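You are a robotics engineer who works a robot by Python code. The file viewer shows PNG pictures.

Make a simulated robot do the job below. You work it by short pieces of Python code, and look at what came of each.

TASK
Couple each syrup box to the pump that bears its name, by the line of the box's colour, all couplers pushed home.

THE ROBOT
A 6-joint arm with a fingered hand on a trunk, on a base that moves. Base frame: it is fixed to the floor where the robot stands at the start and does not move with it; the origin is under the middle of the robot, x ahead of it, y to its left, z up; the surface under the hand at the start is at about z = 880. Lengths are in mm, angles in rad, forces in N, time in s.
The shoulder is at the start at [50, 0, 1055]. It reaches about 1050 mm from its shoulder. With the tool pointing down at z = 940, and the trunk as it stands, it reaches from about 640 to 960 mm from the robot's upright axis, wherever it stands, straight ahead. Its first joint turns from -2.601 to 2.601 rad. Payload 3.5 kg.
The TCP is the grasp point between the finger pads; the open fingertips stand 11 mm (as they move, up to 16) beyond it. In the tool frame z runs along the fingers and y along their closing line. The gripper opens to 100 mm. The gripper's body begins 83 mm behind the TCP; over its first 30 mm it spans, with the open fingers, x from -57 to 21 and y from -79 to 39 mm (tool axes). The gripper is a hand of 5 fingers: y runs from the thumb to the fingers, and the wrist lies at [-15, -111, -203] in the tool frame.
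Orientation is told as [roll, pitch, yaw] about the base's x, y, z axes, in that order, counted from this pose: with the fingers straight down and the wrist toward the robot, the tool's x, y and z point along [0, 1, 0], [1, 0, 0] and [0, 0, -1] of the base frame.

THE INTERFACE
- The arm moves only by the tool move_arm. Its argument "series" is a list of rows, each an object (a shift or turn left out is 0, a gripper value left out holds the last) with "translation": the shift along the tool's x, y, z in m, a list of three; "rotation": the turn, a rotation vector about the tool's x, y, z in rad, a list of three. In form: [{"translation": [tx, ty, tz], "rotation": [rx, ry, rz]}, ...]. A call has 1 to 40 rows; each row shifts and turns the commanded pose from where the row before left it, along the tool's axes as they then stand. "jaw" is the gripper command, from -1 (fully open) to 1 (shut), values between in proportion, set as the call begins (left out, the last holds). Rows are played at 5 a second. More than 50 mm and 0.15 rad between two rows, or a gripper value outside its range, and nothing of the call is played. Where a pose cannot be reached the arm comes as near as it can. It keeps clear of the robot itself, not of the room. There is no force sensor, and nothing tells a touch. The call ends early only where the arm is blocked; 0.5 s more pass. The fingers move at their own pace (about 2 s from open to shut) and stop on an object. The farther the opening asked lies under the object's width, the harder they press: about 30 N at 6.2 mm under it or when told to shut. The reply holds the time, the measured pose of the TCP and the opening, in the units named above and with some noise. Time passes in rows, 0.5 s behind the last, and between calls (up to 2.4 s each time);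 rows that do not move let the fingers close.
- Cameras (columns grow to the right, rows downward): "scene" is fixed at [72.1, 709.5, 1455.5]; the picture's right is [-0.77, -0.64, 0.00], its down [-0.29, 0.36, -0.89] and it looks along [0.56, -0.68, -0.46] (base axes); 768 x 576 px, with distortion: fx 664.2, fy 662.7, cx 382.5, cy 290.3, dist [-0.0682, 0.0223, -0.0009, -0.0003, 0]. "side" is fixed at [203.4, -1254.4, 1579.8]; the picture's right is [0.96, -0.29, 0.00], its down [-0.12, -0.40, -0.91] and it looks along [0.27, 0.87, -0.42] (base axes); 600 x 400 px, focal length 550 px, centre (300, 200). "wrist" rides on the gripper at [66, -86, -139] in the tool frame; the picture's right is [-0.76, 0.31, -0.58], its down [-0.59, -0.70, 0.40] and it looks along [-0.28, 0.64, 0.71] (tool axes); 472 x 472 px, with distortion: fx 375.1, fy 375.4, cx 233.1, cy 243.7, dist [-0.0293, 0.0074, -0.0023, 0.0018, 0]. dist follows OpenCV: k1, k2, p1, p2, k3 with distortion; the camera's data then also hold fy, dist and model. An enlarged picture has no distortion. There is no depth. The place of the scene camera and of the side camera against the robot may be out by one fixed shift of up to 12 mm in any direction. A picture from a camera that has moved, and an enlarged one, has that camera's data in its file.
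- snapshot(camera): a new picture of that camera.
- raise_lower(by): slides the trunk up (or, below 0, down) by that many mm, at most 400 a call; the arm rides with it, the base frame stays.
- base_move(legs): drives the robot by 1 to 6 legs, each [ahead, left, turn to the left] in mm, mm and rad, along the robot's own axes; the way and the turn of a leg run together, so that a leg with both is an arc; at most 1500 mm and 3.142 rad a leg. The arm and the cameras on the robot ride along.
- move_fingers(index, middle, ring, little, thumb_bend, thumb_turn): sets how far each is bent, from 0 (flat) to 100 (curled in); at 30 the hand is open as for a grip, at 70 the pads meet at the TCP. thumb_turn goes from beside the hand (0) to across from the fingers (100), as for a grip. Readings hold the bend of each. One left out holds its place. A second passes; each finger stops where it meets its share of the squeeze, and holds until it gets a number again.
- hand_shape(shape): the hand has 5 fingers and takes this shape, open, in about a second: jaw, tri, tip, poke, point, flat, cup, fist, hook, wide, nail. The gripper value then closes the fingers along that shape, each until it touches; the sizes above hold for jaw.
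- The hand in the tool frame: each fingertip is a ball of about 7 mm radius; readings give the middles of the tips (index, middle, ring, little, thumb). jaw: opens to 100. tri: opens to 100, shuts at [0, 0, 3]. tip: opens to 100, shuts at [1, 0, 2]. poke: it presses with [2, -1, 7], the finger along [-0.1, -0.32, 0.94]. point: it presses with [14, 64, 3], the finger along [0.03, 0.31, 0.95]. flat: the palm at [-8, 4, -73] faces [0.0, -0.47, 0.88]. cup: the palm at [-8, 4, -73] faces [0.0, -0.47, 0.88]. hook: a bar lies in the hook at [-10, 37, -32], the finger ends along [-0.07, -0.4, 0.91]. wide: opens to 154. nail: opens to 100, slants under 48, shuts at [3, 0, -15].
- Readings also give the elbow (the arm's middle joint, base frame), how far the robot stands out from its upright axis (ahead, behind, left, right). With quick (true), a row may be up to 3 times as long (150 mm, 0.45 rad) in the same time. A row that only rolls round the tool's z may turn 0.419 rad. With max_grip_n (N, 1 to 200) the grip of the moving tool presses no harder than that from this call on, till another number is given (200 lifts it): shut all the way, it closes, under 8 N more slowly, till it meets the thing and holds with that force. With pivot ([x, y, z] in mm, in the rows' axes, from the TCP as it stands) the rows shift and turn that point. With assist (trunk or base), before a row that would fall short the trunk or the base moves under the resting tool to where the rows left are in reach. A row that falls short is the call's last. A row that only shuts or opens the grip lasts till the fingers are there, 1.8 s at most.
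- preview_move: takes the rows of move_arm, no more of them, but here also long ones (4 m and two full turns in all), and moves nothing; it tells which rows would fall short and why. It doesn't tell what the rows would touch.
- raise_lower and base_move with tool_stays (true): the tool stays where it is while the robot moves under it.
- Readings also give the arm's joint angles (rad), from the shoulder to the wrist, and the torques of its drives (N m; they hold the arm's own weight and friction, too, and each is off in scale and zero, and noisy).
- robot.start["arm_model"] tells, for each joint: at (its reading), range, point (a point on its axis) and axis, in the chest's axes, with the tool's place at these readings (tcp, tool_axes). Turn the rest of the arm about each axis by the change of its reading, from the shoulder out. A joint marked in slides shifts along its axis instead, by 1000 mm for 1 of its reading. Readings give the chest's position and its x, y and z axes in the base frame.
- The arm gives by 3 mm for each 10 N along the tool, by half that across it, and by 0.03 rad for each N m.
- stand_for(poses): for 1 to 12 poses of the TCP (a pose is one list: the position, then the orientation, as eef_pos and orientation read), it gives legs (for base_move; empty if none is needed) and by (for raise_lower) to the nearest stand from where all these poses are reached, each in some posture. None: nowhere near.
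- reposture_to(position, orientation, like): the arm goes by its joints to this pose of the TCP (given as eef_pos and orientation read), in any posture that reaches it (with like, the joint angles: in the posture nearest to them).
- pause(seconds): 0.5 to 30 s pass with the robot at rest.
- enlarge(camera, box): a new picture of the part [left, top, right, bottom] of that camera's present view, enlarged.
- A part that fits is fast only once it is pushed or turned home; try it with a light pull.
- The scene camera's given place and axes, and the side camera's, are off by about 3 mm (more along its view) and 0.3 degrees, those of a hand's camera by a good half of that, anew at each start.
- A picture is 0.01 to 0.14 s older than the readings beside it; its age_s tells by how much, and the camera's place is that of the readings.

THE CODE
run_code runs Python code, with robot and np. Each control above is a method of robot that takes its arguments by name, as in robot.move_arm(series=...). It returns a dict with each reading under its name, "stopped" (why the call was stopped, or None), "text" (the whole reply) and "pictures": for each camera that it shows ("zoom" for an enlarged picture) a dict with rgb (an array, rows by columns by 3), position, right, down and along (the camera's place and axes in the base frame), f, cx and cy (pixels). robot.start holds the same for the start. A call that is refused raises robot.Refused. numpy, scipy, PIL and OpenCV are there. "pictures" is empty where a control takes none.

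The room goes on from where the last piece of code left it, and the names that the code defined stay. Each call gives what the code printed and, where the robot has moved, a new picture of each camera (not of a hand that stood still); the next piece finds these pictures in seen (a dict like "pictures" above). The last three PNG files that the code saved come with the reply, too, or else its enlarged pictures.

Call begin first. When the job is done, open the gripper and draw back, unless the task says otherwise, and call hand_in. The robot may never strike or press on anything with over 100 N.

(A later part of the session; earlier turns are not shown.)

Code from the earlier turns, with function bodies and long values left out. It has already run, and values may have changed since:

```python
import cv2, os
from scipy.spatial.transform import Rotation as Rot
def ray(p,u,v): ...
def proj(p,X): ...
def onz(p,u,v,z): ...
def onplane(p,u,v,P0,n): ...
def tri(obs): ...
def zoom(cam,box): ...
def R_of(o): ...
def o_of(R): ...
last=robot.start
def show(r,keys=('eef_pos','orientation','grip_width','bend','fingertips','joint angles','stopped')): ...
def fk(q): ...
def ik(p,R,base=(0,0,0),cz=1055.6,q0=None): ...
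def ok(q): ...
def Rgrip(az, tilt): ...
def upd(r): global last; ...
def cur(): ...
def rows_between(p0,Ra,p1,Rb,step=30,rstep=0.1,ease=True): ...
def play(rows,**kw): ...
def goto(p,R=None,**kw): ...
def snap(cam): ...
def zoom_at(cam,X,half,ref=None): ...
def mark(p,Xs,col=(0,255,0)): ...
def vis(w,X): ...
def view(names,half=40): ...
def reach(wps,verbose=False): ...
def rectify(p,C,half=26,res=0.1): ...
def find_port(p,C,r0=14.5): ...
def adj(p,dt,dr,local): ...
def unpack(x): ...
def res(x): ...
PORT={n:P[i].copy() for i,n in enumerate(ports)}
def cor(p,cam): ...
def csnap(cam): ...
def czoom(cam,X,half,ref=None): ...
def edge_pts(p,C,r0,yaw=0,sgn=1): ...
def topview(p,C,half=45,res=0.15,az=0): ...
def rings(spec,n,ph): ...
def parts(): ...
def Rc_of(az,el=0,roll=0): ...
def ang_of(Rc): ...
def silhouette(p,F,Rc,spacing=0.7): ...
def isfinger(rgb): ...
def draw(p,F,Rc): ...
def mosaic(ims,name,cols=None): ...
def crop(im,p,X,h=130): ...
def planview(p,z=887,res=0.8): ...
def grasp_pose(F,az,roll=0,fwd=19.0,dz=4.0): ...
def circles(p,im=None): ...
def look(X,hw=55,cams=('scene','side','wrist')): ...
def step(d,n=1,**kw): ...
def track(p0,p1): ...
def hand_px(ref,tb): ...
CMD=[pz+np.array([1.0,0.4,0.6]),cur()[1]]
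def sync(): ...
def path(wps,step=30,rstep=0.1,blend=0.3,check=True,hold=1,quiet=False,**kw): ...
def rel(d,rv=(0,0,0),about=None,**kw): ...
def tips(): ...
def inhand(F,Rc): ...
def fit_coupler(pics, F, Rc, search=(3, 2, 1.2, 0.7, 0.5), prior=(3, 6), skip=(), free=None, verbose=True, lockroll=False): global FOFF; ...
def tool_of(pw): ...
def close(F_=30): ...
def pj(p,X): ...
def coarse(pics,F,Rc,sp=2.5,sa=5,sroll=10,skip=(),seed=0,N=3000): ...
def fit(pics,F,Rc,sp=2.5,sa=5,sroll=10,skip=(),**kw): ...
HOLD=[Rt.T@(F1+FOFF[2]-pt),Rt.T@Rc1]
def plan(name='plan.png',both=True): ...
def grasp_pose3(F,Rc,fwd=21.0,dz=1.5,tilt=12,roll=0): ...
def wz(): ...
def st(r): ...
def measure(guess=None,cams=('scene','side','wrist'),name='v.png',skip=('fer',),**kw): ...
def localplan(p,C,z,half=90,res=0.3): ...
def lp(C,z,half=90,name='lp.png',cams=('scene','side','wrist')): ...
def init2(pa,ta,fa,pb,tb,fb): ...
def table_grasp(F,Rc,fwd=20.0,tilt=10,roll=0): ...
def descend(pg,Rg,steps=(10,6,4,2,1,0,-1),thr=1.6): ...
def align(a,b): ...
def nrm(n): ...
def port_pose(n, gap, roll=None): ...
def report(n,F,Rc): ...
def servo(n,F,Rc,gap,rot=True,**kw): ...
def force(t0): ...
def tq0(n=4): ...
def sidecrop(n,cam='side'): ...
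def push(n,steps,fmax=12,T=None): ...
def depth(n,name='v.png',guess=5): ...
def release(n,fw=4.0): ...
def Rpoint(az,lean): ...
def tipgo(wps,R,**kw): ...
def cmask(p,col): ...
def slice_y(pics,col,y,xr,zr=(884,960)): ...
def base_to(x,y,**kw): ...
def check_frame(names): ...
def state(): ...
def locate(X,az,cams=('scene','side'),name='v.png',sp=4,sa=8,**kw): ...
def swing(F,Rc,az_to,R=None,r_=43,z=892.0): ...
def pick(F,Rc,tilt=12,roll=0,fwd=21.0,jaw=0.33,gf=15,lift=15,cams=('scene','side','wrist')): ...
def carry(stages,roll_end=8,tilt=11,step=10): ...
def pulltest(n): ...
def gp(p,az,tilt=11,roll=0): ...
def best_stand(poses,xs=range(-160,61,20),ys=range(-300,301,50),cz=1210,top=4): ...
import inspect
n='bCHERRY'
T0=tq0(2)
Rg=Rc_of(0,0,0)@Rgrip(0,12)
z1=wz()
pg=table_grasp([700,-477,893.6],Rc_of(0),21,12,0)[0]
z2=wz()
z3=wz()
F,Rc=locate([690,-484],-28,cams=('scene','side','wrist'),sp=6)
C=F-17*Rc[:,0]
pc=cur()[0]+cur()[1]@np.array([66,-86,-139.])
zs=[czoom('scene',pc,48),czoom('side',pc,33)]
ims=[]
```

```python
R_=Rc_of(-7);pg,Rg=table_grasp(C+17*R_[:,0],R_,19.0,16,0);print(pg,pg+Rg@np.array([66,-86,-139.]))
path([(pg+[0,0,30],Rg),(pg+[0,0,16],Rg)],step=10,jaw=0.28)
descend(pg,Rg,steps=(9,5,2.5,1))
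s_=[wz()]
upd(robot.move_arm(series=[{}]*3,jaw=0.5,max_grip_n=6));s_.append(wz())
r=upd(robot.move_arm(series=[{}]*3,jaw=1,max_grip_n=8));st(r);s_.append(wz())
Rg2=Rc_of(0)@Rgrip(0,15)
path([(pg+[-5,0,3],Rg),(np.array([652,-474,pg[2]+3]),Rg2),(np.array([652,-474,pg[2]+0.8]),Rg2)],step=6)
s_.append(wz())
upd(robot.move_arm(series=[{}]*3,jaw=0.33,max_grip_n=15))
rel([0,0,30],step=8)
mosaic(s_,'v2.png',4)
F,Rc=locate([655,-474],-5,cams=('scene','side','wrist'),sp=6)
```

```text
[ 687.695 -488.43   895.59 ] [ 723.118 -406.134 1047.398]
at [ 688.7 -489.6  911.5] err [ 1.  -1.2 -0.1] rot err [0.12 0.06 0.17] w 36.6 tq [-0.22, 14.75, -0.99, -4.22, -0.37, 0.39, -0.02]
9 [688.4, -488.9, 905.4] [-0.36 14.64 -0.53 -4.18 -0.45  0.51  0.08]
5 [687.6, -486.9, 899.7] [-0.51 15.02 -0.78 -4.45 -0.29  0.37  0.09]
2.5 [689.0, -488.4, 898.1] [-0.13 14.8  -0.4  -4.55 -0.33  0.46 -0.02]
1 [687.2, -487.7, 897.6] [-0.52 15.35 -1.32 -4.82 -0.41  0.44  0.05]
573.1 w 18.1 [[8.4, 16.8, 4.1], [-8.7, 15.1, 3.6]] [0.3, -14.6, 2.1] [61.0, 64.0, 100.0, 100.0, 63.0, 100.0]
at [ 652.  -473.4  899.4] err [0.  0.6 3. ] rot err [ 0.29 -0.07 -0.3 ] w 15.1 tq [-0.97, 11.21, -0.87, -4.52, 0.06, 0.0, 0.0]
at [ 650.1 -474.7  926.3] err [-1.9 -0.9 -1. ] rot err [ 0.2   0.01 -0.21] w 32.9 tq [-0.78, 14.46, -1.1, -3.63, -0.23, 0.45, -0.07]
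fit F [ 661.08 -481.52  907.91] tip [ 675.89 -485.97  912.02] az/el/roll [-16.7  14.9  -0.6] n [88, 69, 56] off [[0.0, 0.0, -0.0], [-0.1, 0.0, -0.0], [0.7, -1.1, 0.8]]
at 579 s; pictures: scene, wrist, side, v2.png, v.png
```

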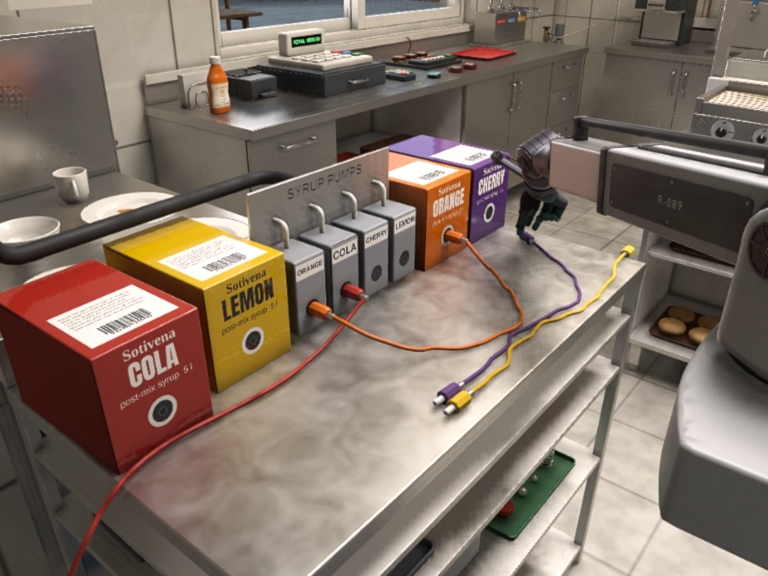

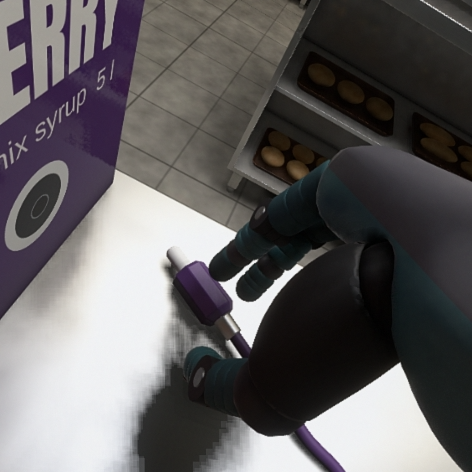

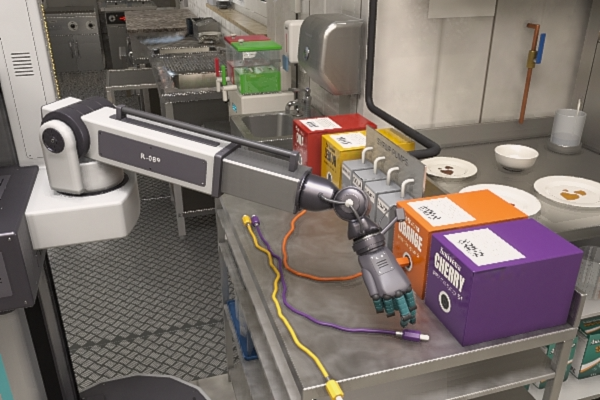

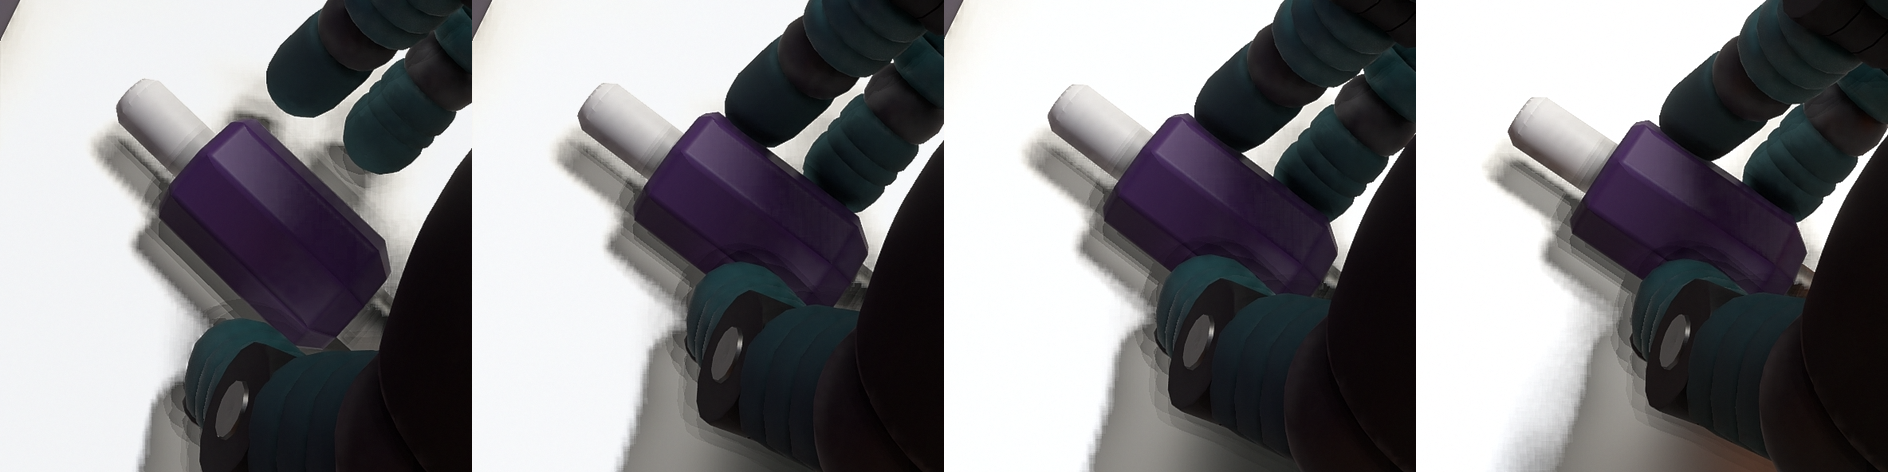

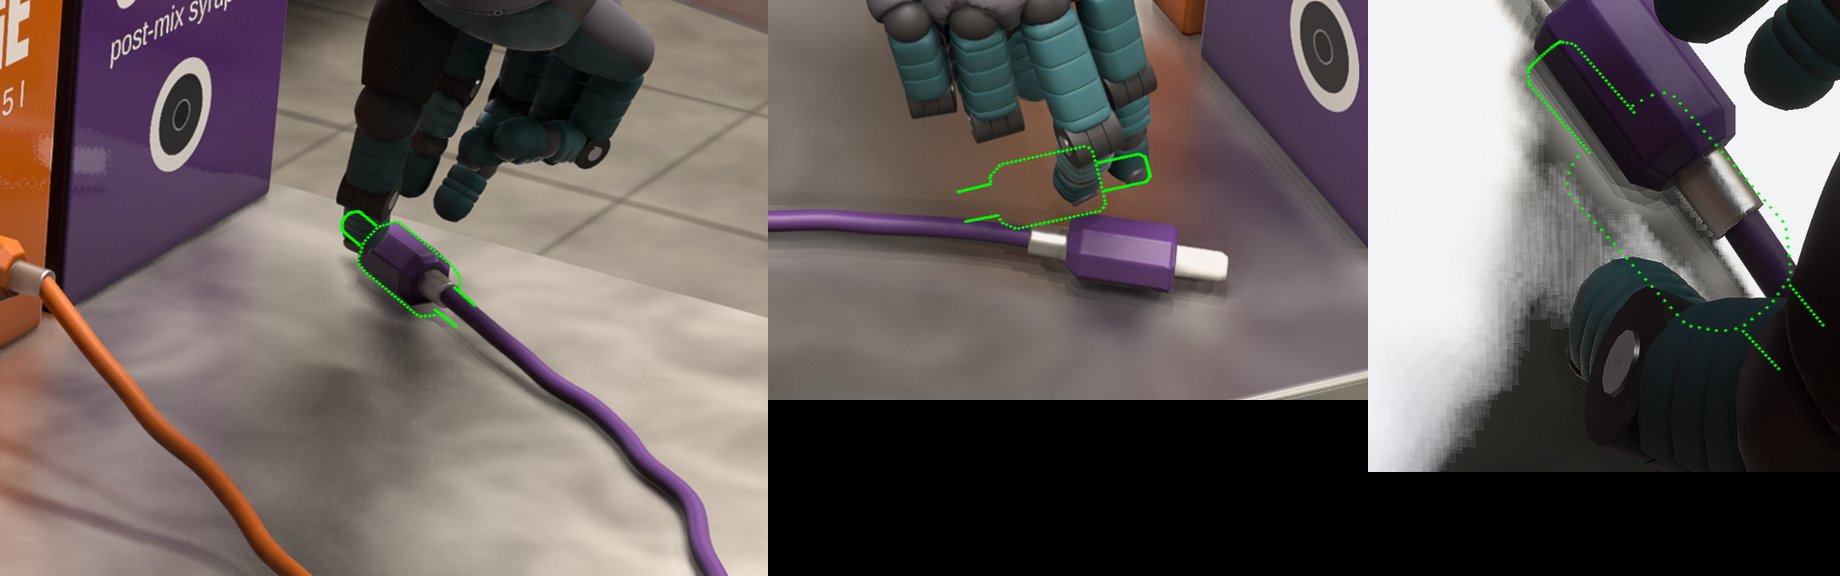

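```python
F,Rc=locate([665,-503],-27,cams=('scene','side','wrist'),sp=6)
C=F-17*Rc[:,0];print(C)
for az in (-28,-20,-15):
    for tilt in (12,14):
        R_=Rc_of(az);p_,Rg_=table_grasp(C+17*R_[:,0],R_,20,tilt,0)
        print(az,tilt,(p_+Rg_@np.array([66,-86,-139.])).round(0))
plan()
```

```text
fit F [ 674.65 -510.2   893.83] tip [ 688.39 -518.39  893.86] az/el/roll [-30.8   0.1   3.6] n [64, 164, 108] off [[-0.1, 0.0, -0.1], [0.0, -0.1, -0.0], [0.2, 0.7, 1.3]]
[ 660.04  -501.502  893.799]
-28 12 [ 729. -441. 1045.]
-28 14 [ 725. -438. 1046.]
-20 12 [ 720. -432. 1045.]
-20 14 [ 715. -430. 1046.]
-15 12 [ 714. -427. 1045.]
-15 14 [ 709. -426. 1046.]
at 579 s; pictures: v.png, plan.png
```

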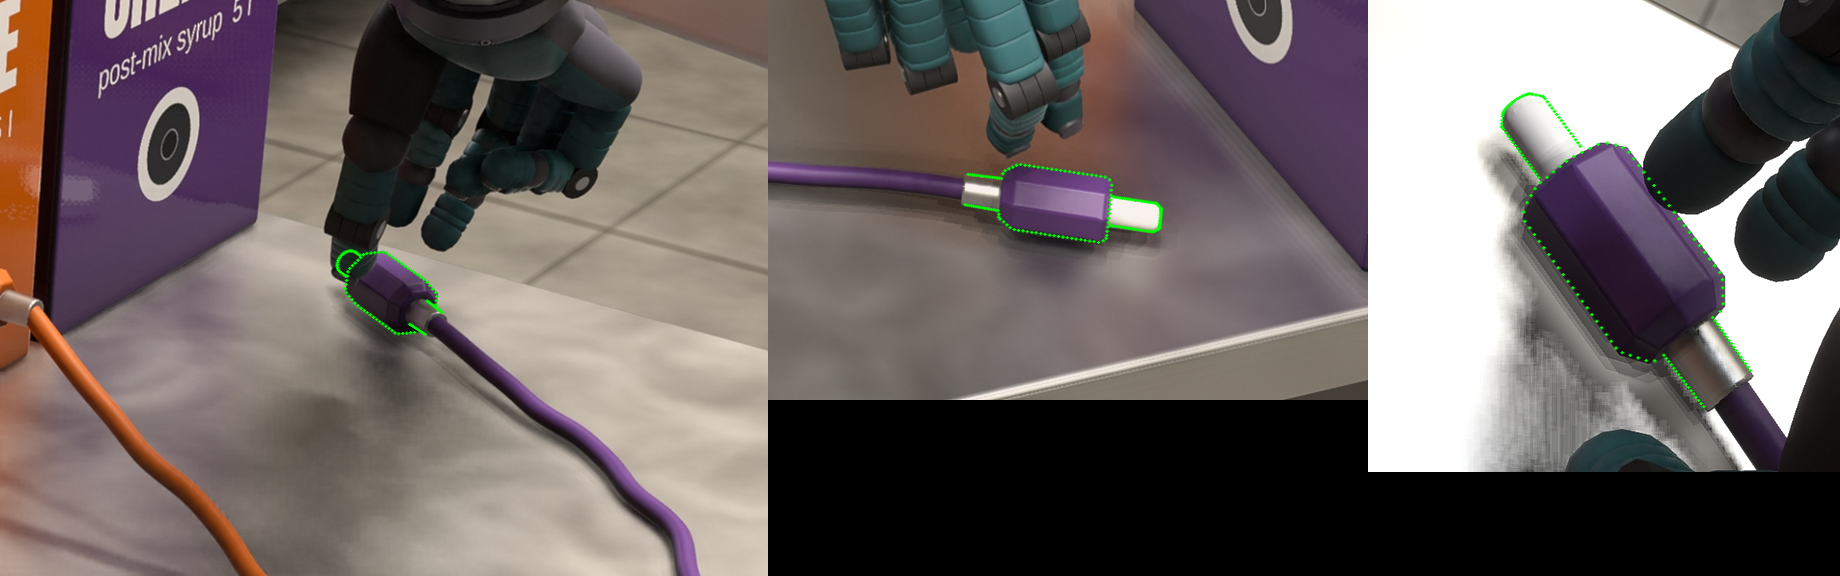

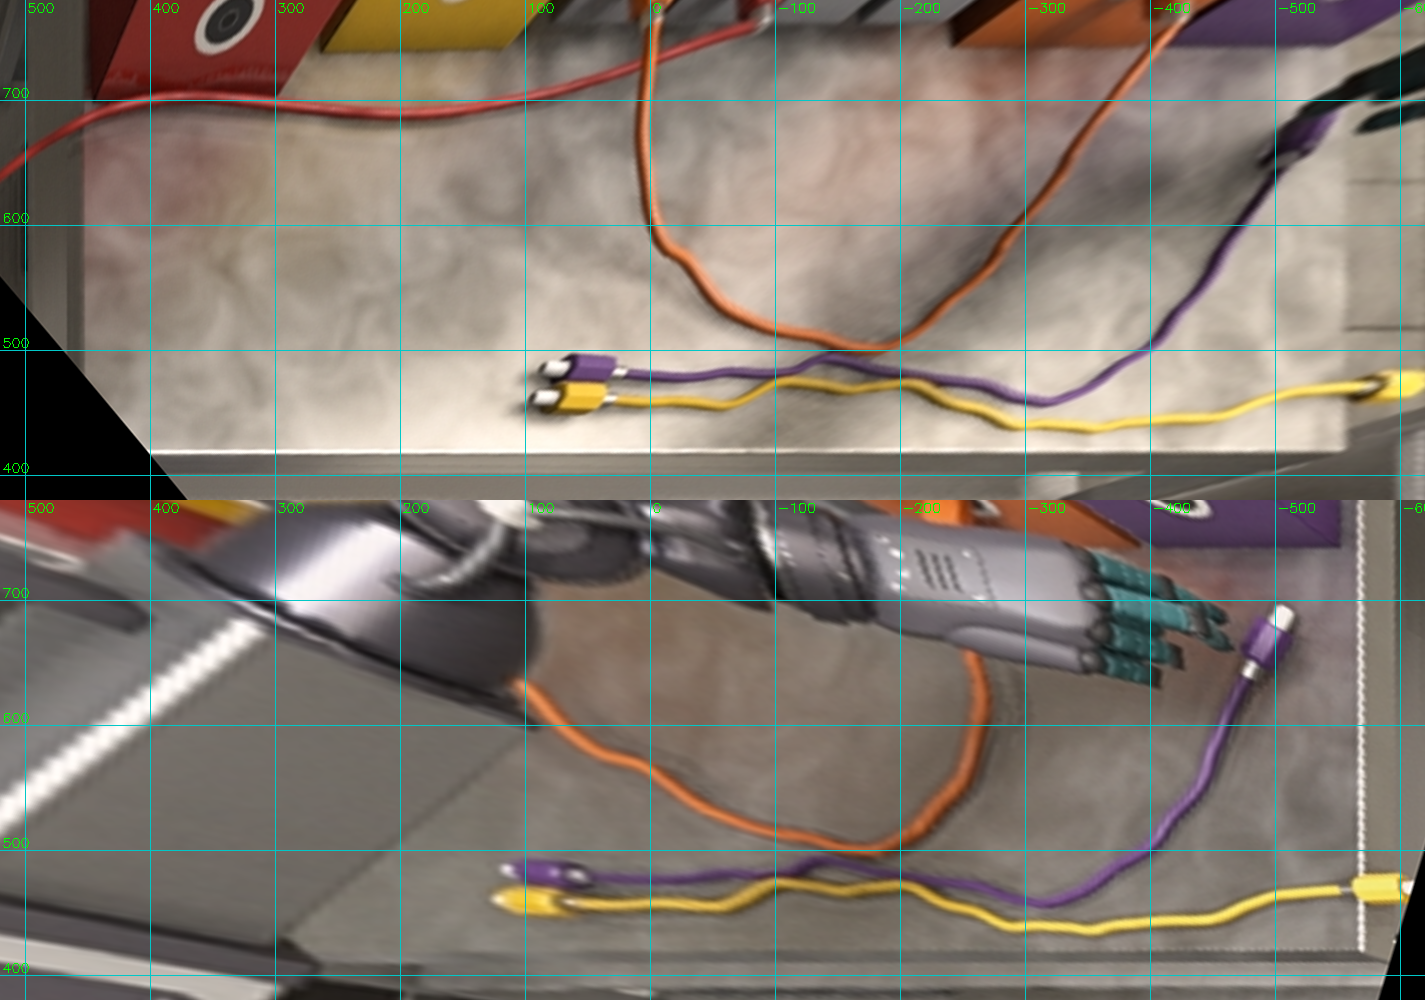

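```python
import time
def tilt_of(R): 
    return np.degrees(np.arcsin(R[2,0]))
def approach(n,F,Rc,gap,low=0.0,mintilt=7):
    # rotate about the tip towards the port axis, but keep the hand leaning back by mintilt
    tip=F+16*Rc[:,0];A=align(Rc[:,0],nrm(n));Rn=A@CMD[1];t=tilt_of(Rn)
    if t<mintilt:
        ax=np.cross(nrm(n),[0,0,1.]);A=Rot.from_rotvec(np.radians(mintilt-t)*ax).as_matrix()@A
    rv=np.degrees(Rot.from_matrix(A).as_rotvec())
    r=rel(PORT[n]-gap*nrm(n)-tip-[0,0,low],rv,about=tip,step=5,hold=2);print('hand tilt',round(tilt_of(CMD[1]),1));return r
def enter(n,F,Rc,low=0.7,inside=4.5):
    tip=F+16*Rc[:,0];d1=PORT[n]-2.0*nrm(n)-tip-[0,0,low];p0=CMD[0].copy()
    path([(p0+d1,None),(p0+d1+(inside+2)*nrm(n),None)],step=2.2,hold=1,blend=0,quiet=True,check=False)
    f_=force(T0);print('entered? F',f_.round(1),(cur()[0]-CMD[0]).round(1));return f_
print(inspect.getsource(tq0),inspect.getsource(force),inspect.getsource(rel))
R_=Rc_of(-24);pg,Rg=table_grasp(C+17*R_[:,0],R_,20.0,14,0);print(pg,pg+Rg@np.array([66,-86,-139.]),tilt_of(Rg))
path([(pg+[0,0,32],Rg),(pg+[0,0,16],Rg)],step=10,jaw=0.3)
descend(pg,Rg,steps=(9,5,2.5,1,0,-1))
s_=[wz()]
upd(robot.move_arm(series=[{}]*2,jaw=0.54,max_grip_n=8))
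r=upd(robot.move_arm(series=[{}]*3,jaw=1,max_grip_n=9));st(r)
r=upd(robot.move_arm(series=[{}]*3,jaw=1,max_grip_n=16));st(r);s_.append(wz())
mosaic(s_,'v2.png',2)
t=time.time();F,Rc,L=measure([np.array([20,-0.5,4.8]),Rgrip(0,14).T]);print('fit time',time.time()-t)
```

```text
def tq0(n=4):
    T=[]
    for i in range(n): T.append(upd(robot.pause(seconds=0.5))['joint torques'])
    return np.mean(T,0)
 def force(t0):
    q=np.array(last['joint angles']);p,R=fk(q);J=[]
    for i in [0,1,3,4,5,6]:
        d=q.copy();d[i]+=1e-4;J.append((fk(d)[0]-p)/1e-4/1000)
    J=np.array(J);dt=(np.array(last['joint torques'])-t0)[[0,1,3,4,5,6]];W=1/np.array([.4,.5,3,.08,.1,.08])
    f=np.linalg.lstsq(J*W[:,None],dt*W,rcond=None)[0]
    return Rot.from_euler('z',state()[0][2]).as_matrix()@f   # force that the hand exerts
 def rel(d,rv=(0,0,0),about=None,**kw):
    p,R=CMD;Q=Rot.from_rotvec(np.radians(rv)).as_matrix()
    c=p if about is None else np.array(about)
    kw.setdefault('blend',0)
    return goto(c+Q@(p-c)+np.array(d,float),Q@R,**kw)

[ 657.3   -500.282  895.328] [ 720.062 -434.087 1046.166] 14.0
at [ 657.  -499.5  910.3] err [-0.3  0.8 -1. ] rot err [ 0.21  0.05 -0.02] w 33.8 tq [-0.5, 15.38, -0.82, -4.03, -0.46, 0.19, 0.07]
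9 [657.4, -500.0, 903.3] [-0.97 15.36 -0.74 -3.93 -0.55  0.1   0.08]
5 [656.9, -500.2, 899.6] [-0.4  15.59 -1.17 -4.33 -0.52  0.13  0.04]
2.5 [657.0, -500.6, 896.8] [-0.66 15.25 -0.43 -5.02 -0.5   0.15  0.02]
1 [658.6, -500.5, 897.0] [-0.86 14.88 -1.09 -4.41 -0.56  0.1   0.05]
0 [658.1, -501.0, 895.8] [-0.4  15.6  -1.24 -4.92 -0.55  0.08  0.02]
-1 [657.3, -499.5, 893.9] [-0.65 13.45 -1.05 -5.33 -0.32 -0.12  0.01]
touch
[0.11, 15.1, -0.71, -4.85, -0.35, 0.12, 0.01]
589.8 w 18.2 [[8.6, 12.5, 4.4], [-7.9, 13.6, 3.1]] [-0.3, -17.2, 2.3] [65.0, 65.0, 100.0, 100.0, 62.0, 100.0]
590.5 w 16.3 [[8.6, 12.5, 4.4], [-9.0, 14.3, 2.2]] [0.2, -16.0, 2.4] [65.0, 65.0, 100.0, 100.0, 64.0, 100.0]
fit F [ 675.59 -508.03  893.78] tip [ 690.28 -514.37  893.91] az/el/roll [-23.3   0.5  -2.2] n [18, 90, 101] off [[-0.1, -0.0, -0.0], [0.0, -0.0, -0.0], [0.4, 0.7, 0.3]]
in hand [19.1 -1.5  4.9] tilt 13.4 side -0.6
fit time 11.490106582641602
at 591 s; pictures: scene, wrist, side, v2.png, v.png
```

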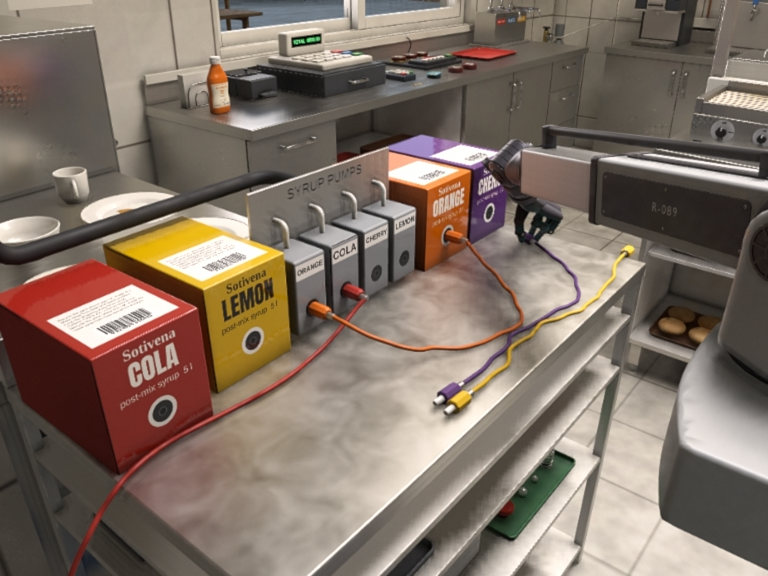

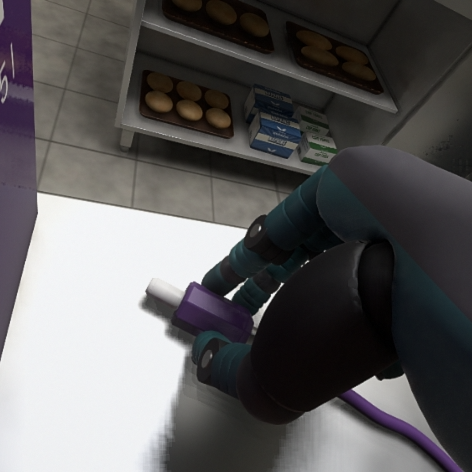

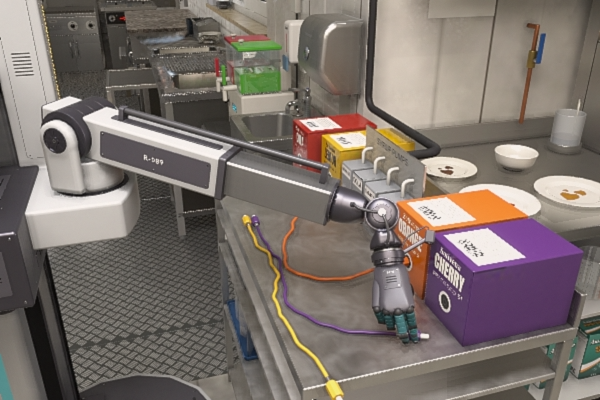

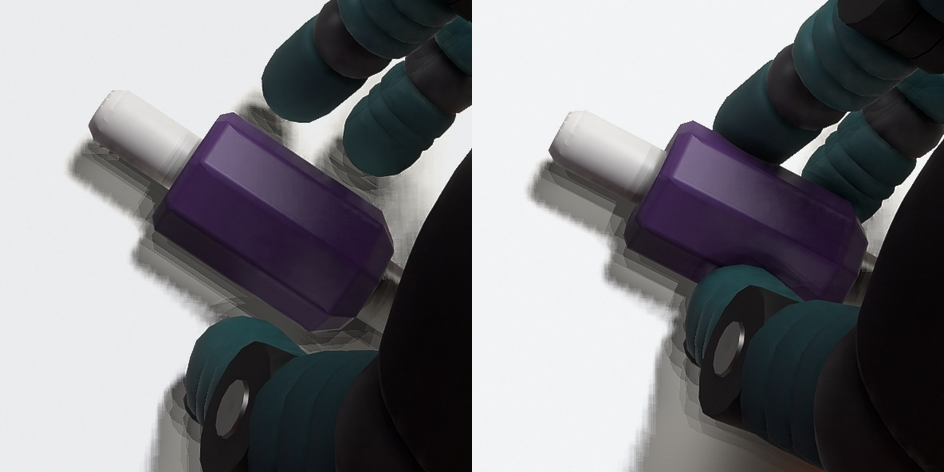

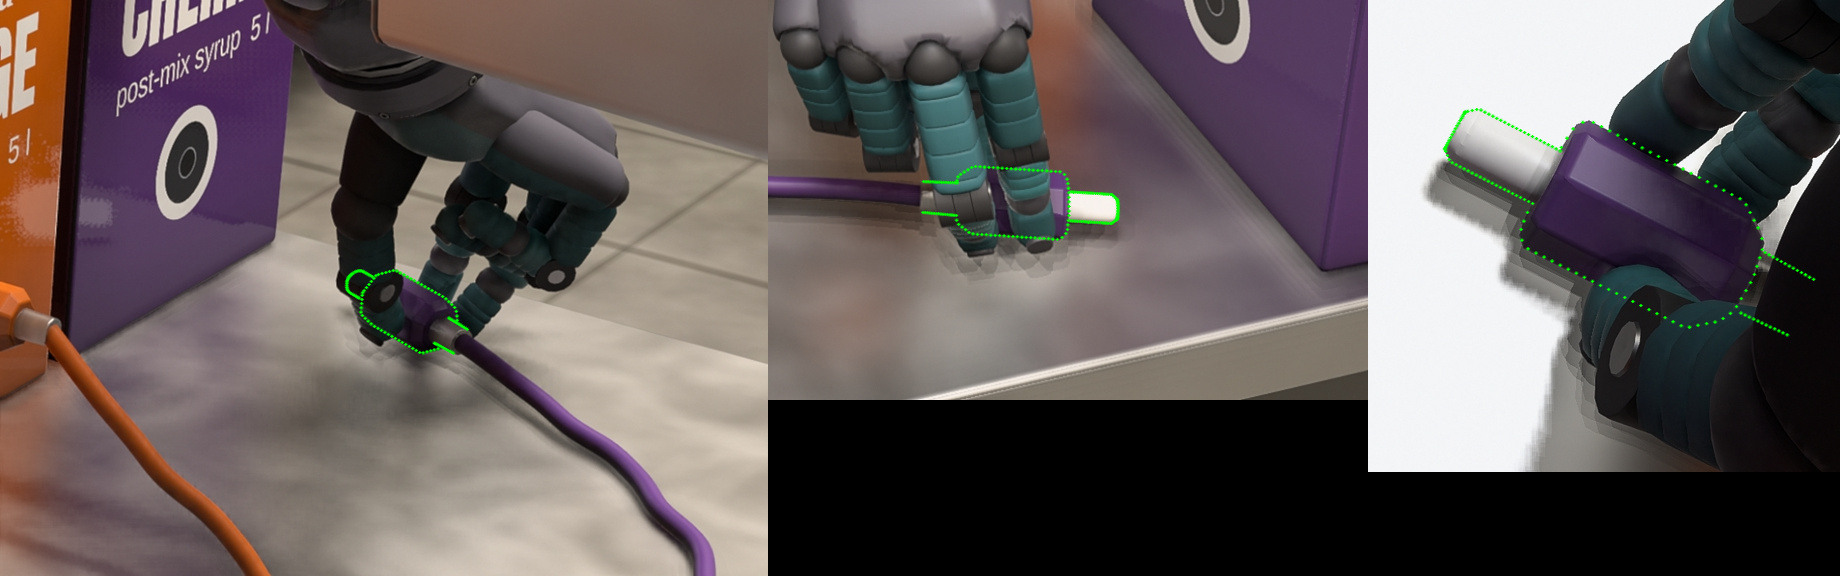

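```python
def autoin(n,gap0=10,maxerr=3.0,mintilt=7):
    global T0,F,Rc,L
    F,Rc,L=measure(name='v3.png');t1=last['time'] if 'time' in last else None;a1=report(n,F,Rc);h1=HOLD[0]+16*HOLD[1][:,0]
    approach(n,F,Rc,4.5,mintilt=mintilt);T0=np.array(last['joint torques']);T0=(T0+tq0(1))/2
    F,Rc,L=measure(name='v3.png');t2=last['time'] if 'time' in last else None;a2=report(n,F,Rc);h2=HOLD[0]+16*HOLD[1][:,0]
    rate=-(h2-h1)[2]/max(1.5,(t2-t1) if t1 else 4.5);print('creep mm/s',round(rate,2),t1,t2)
    if np.hypot(a2[1],a2[2])>maxerr or abs(a2[0]+4.5)>2.5: print('too far off');return None
    return enter(n,F,Rc,low=float(np.clip(rate*3.0,0,1.5)))
print([k for k in last.keys()])
p1,R1=port_pose(n,10)
path([(CMD[0]+[0,3,18],Rc_of(-18,0,3)@Rgrip(0,14)),(p1+[-12,-4,-4],Rc_of(-4,0,7)@Rgrip(0,13.4)),(p1,R1)],step=12,rstep=0.08)
f_=autoin(n)
if f_ is not None and f_@nrm(n)<6.5:
    push(n,[3,3],7)
else: mosaic([sidecrop(n),sidecrop(n,'scene')],'v.png',2)
```

```text
['stopped', 'text', 'clock', 'eef_pos', 'orientation', 'grip_width', 'shape', 'bend', 'fingertips', 'joint angles', 'joint torques', 'elbow', "joints allow a turn about the tool's z of", 'trunk travel left (down, up)', 'robot x, y, heading', 'stands out', 'chest position', 'chest axes', 'pictures']
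at [ 695.4 -478.3  939.2] err [-1.1 -0.1  0.3] rot err [-0.4  -0.19 -0.2 ] w 15.5 tq [-0.95, 15.15, -0.97, -2.49, -0.17, 0.56, 0.0]
fit F [ 716.31 -478.05  939.14] tip [ 732.3  -478.35  939.62] az/el/roll [-1.1  1.7  7.4] n [66, 64, 86] off [[-0.1, -0.0, 0.0], [0.0, -0.1, -0.0], [0.4, 1.1, 0.3]]
in hand [19.4 -1.5  4.3] tilt 11.6 side 0.1
bCHERRY: tip gap 9.90 left -1.57 up 0.95; axis left -1.2 up 1.7
at [ 701.3 -477.8  937.6] err [-0.3 -0.4 -1.5] rot err [ 0.07 -0.17 -0.16] w 15.3 tq [0.03, 15.97, -0.85, -2.49, -0.14, 0.45, 0.03]
hand tilt 11.5
fit F [ 722.39 -477.44  938.56] tip [ 738.37 -477.52  939.36] az/el/roll [-0.3  2.9  7.4] n [65, 59, 89] off [[0.0, 0.0, -0.1], [0.0, -0.0, 0.0], [-0.7, -0.0, 0.8]]
in hand [19.8 -1.4  3.8] tilt 8.9 side 0.0
bCHERRY: tip gap 3.83 left -0.75 up 0.70; axis left -0.4 up 2.9
creep mm/s 0.28 None None
entered? F [1.8 1.4 0.6] [-0.1  0.1 -1. ]
3 [711.6, -476.9, 936.6] [-1.3 -0.3 -1. ] F [4.5 1.  1. ] 14.7
3 [714.9, -477.8, 936.5] [-1.  -1.2 -1.1] F [5.3 1.3 0.8] 15.2
at 604 s; pictures: scene, wrist, side, v3.png, v.png
```

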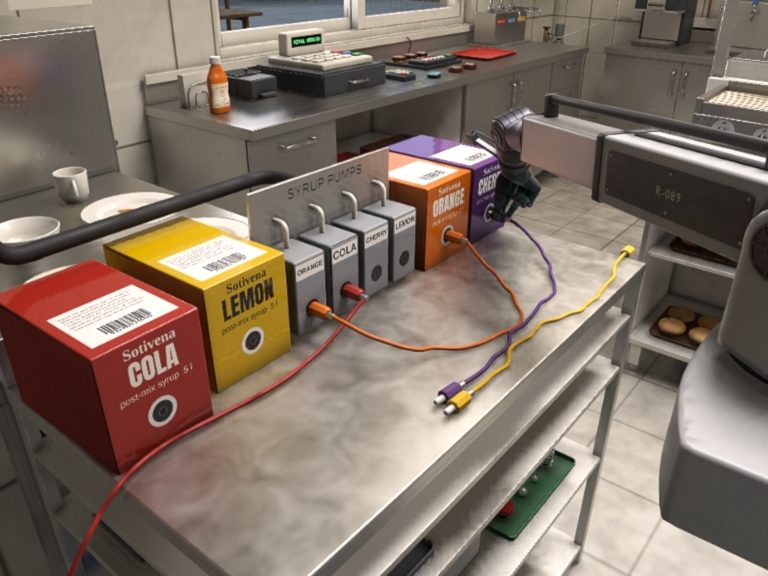

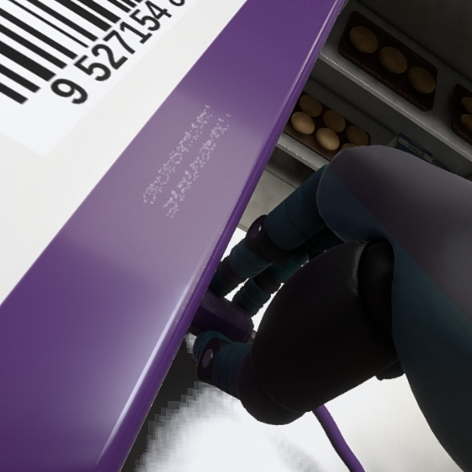

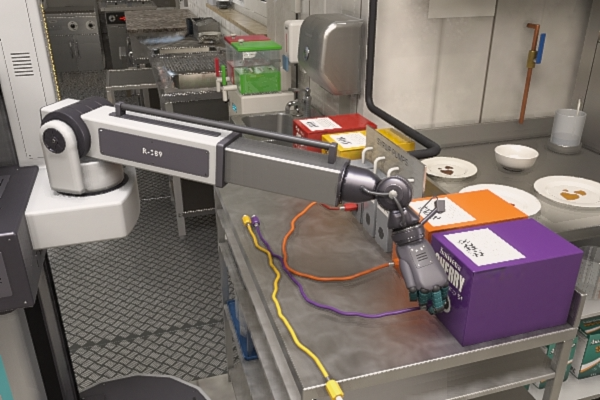

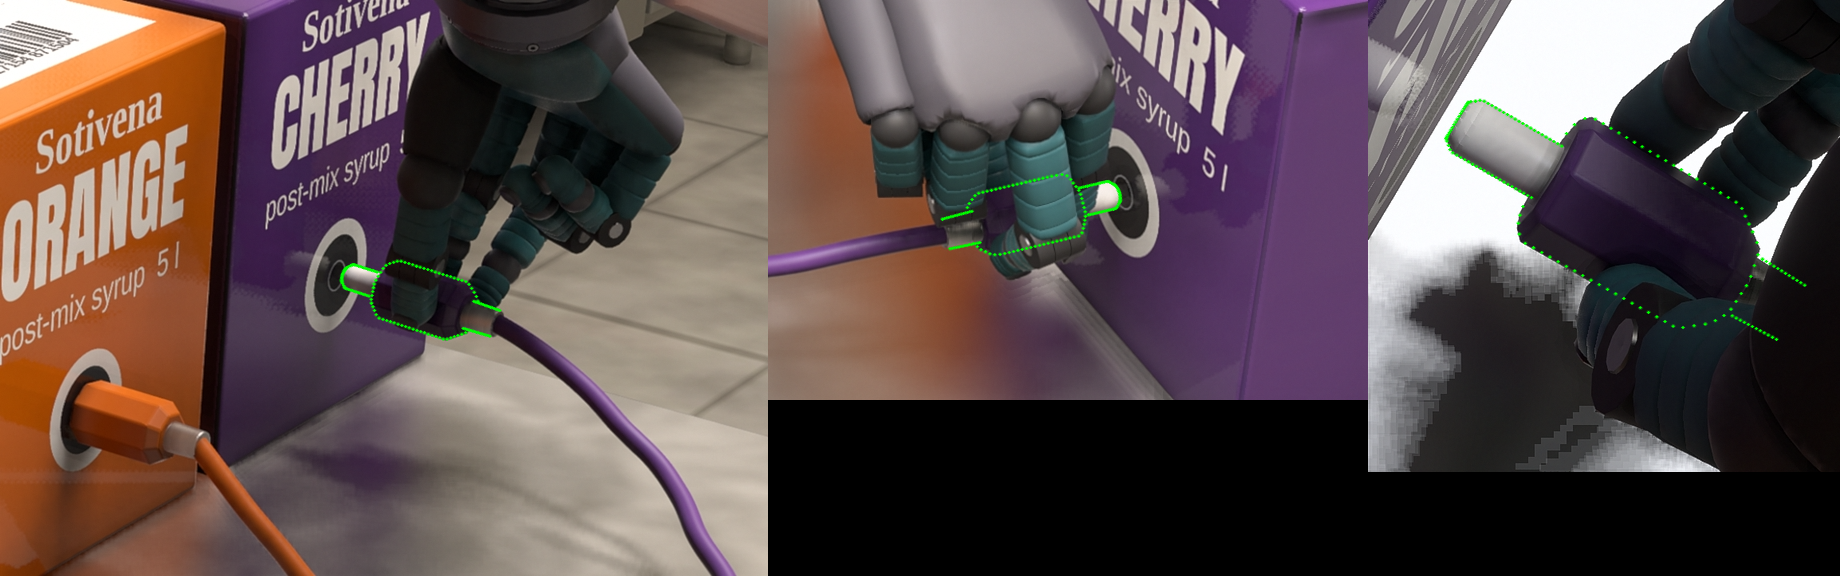

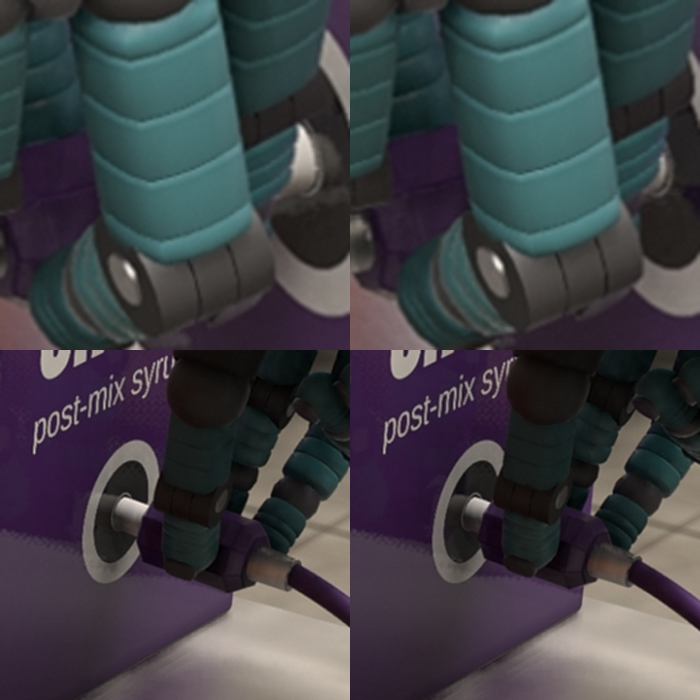

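```python
rel([0,0,2.5],step=2,quiet=True)
upd(robot.move_arm(series=[{}]*1,jaw=1,max_grip_n=20))
push(n,[3,2.5,2.5,2,1.5,1.5],15)
Fd,Rd=depth(n,'v2.png',1.5)
```

```text
3 [717.4, -476.4, 938.6] [-1.5  0.2 -1.5] F [6.5 1.4 1.1] 13.7
2.5 [719.4, -478.2, 939.8] [-2.  -1.6 -0.3] F [8.5 2.5 1.9] 12.7
2.5 [720.1, -479.3, 939.9] [-3.8 -2.7 -0.2] F [12.6  2.3  1.1] 13.6
2 [722.4, -478.2, 939.8] [-3.5 -1.6 -0.3] F [10.1  1.2  0.5] 14.0
1.5 [723.6, -478.0, 939.9] [-3.8 -1.4 -0.2] F [9.9 0.9 1.5] 14.0
1.5 [724.1, -478.4, 940.3] [-4.8 -1.8  0.2] F [12.6  0.8  2. ] 14.0
fit F [ 740.99 -476.82  938.7 ] tip [ 756.99 -477.08  938.7 ] az/el/roll [-0.9  0.   4.1] n [43, 38] off [[0.1, 0.0, 0.1], [-0.0, -0.0, -0.1]]
body to face 1.2
at 612 s; pictures: scene, wrist, side, v.png, v2.png
```

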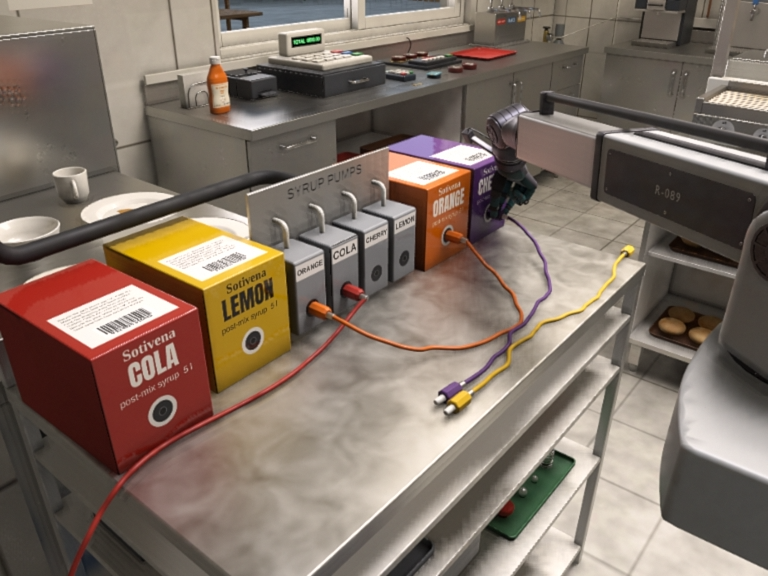

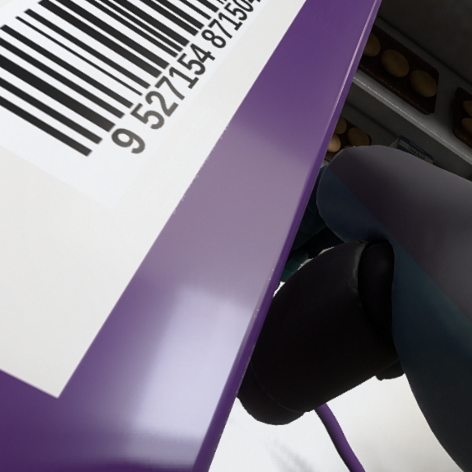

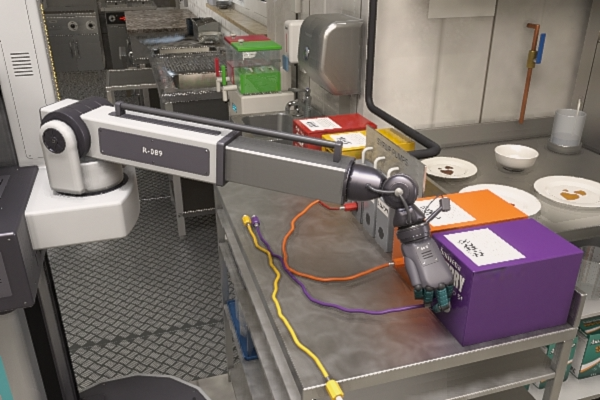

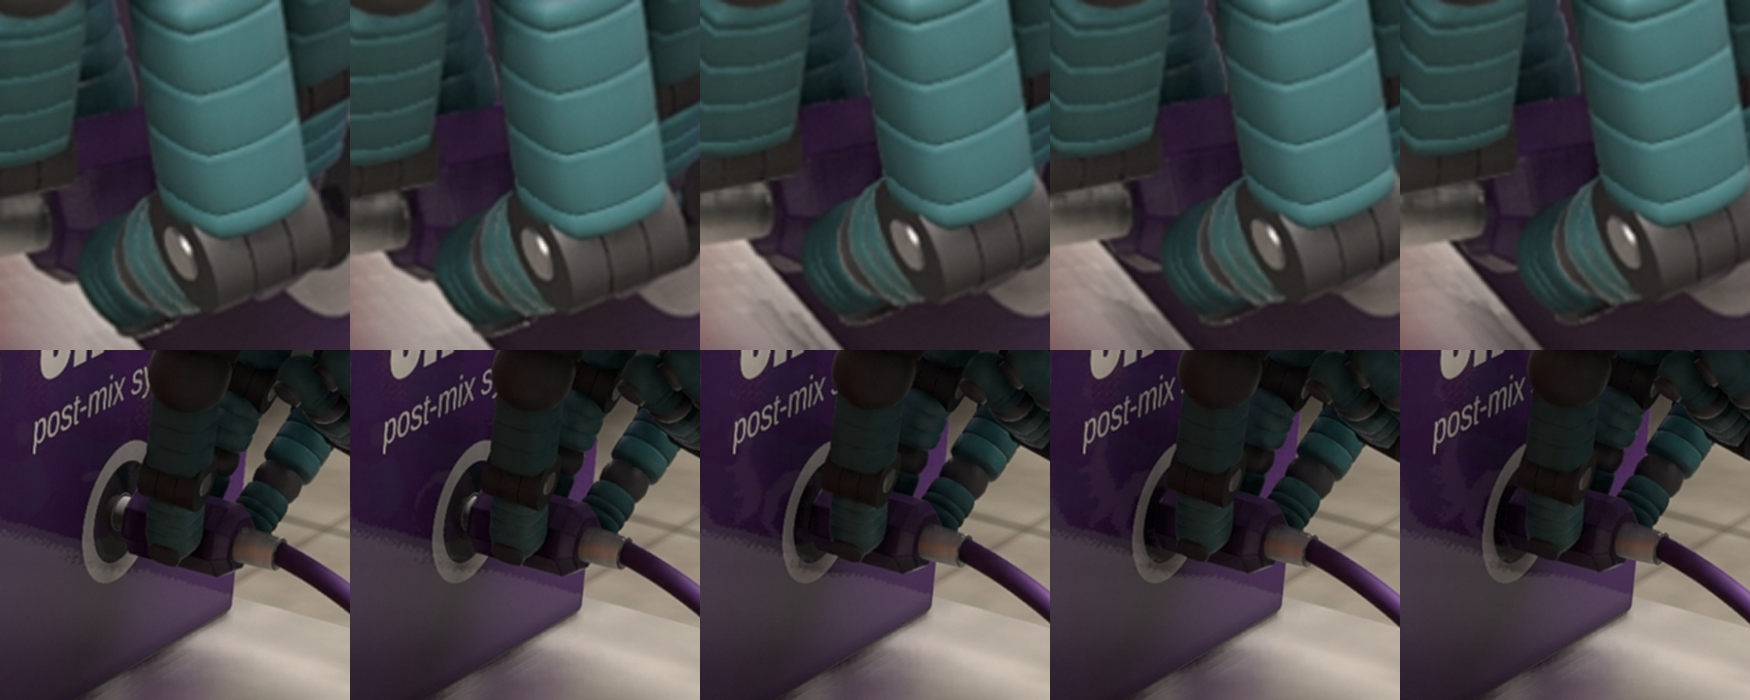

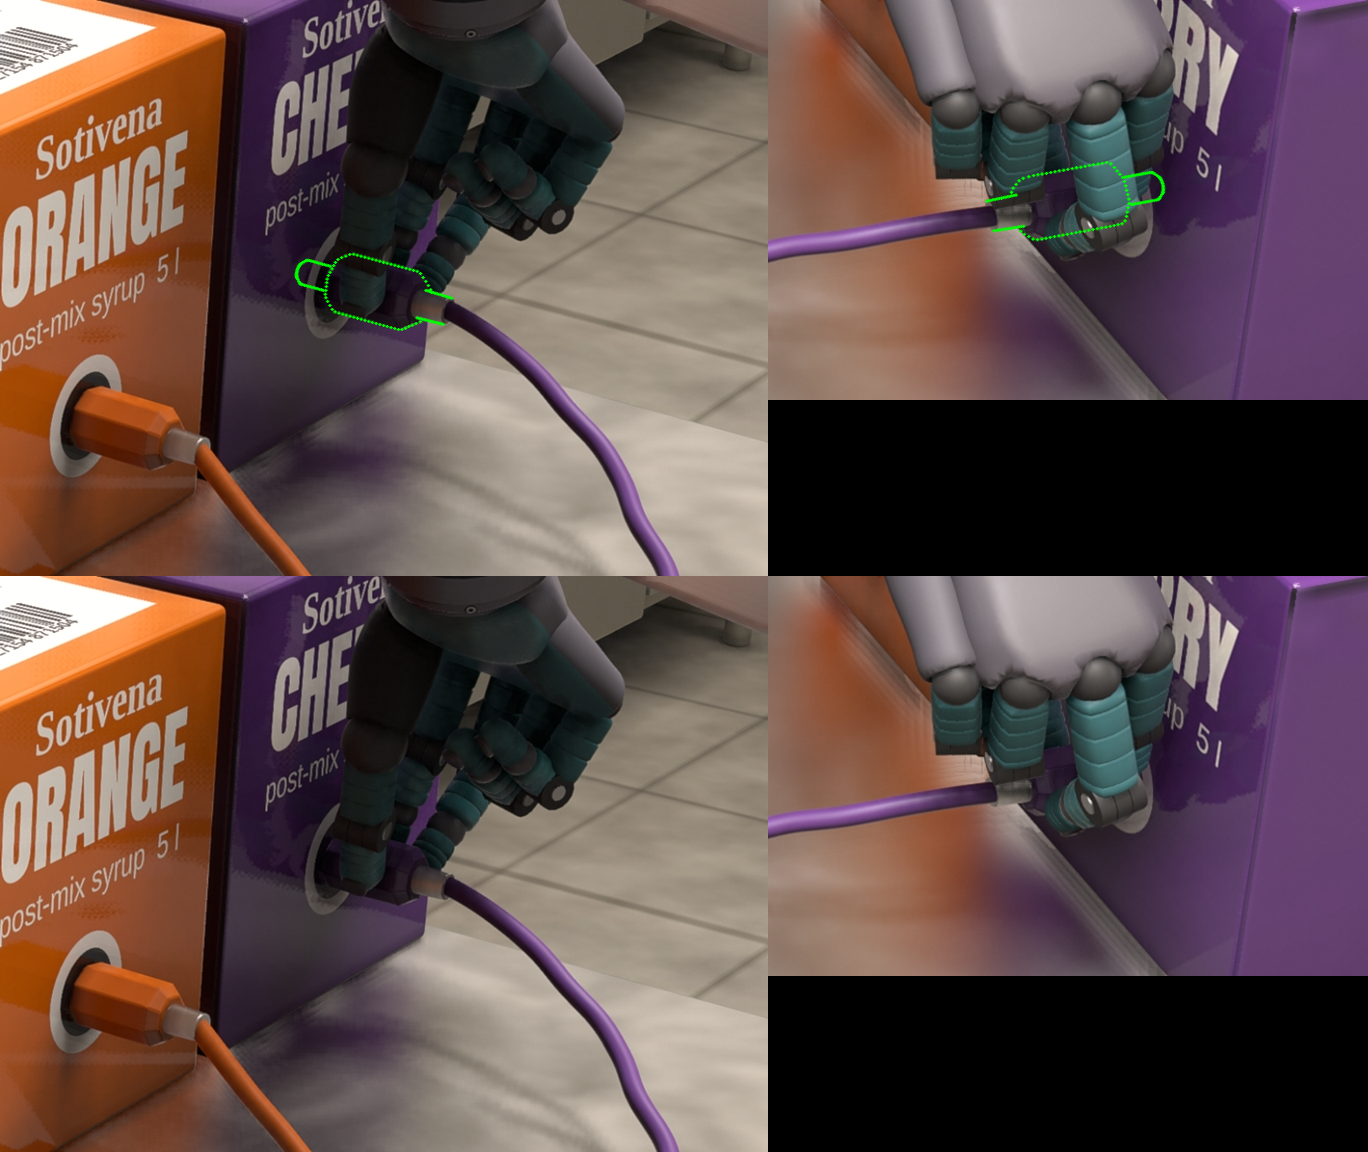

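```python
push(n,[1.5,1.2],15)
im=pulltest(n)
release(n,3.5)
Fd,Rd=depth(n,'v2.png',0.7)
```

```text
1.5 [725.2, -477.8, 939.3] [-5.2 -1.2 -0.8] F [15.5  1.3 -0.1] 14.1
pull [2.3 1.8 0. ]
pull [0.3 2.9 0.2]
pull [-1.6  2.5  0.3]
pull [-2.9  2.6  1.6]
pull [-3.8  1.3  1.4]
pull [-7.2  1.2  0.4]
at [ 635.4 -477.6 1050.2] err [-1.  -0.9  0.1] rot err [ 0.13 -0.06  0.2 ] w 37.3 tq [-0.75, 14.22, -0.72, 2.67, -0.16, 0.44, 0.03]
fit F [ 741.64 -476.76  938.84] tip [ 757.62 -477.39  939.34] az/el/roll [-2.2  1.8 10.7] n [66, 92] off [[-0.0, -0.0, -0.0], [0.0, -0.0, 0.0]]
body to face 0.56
at 627 s; pictures: scene, wrist, side, v.png, v2.png
```

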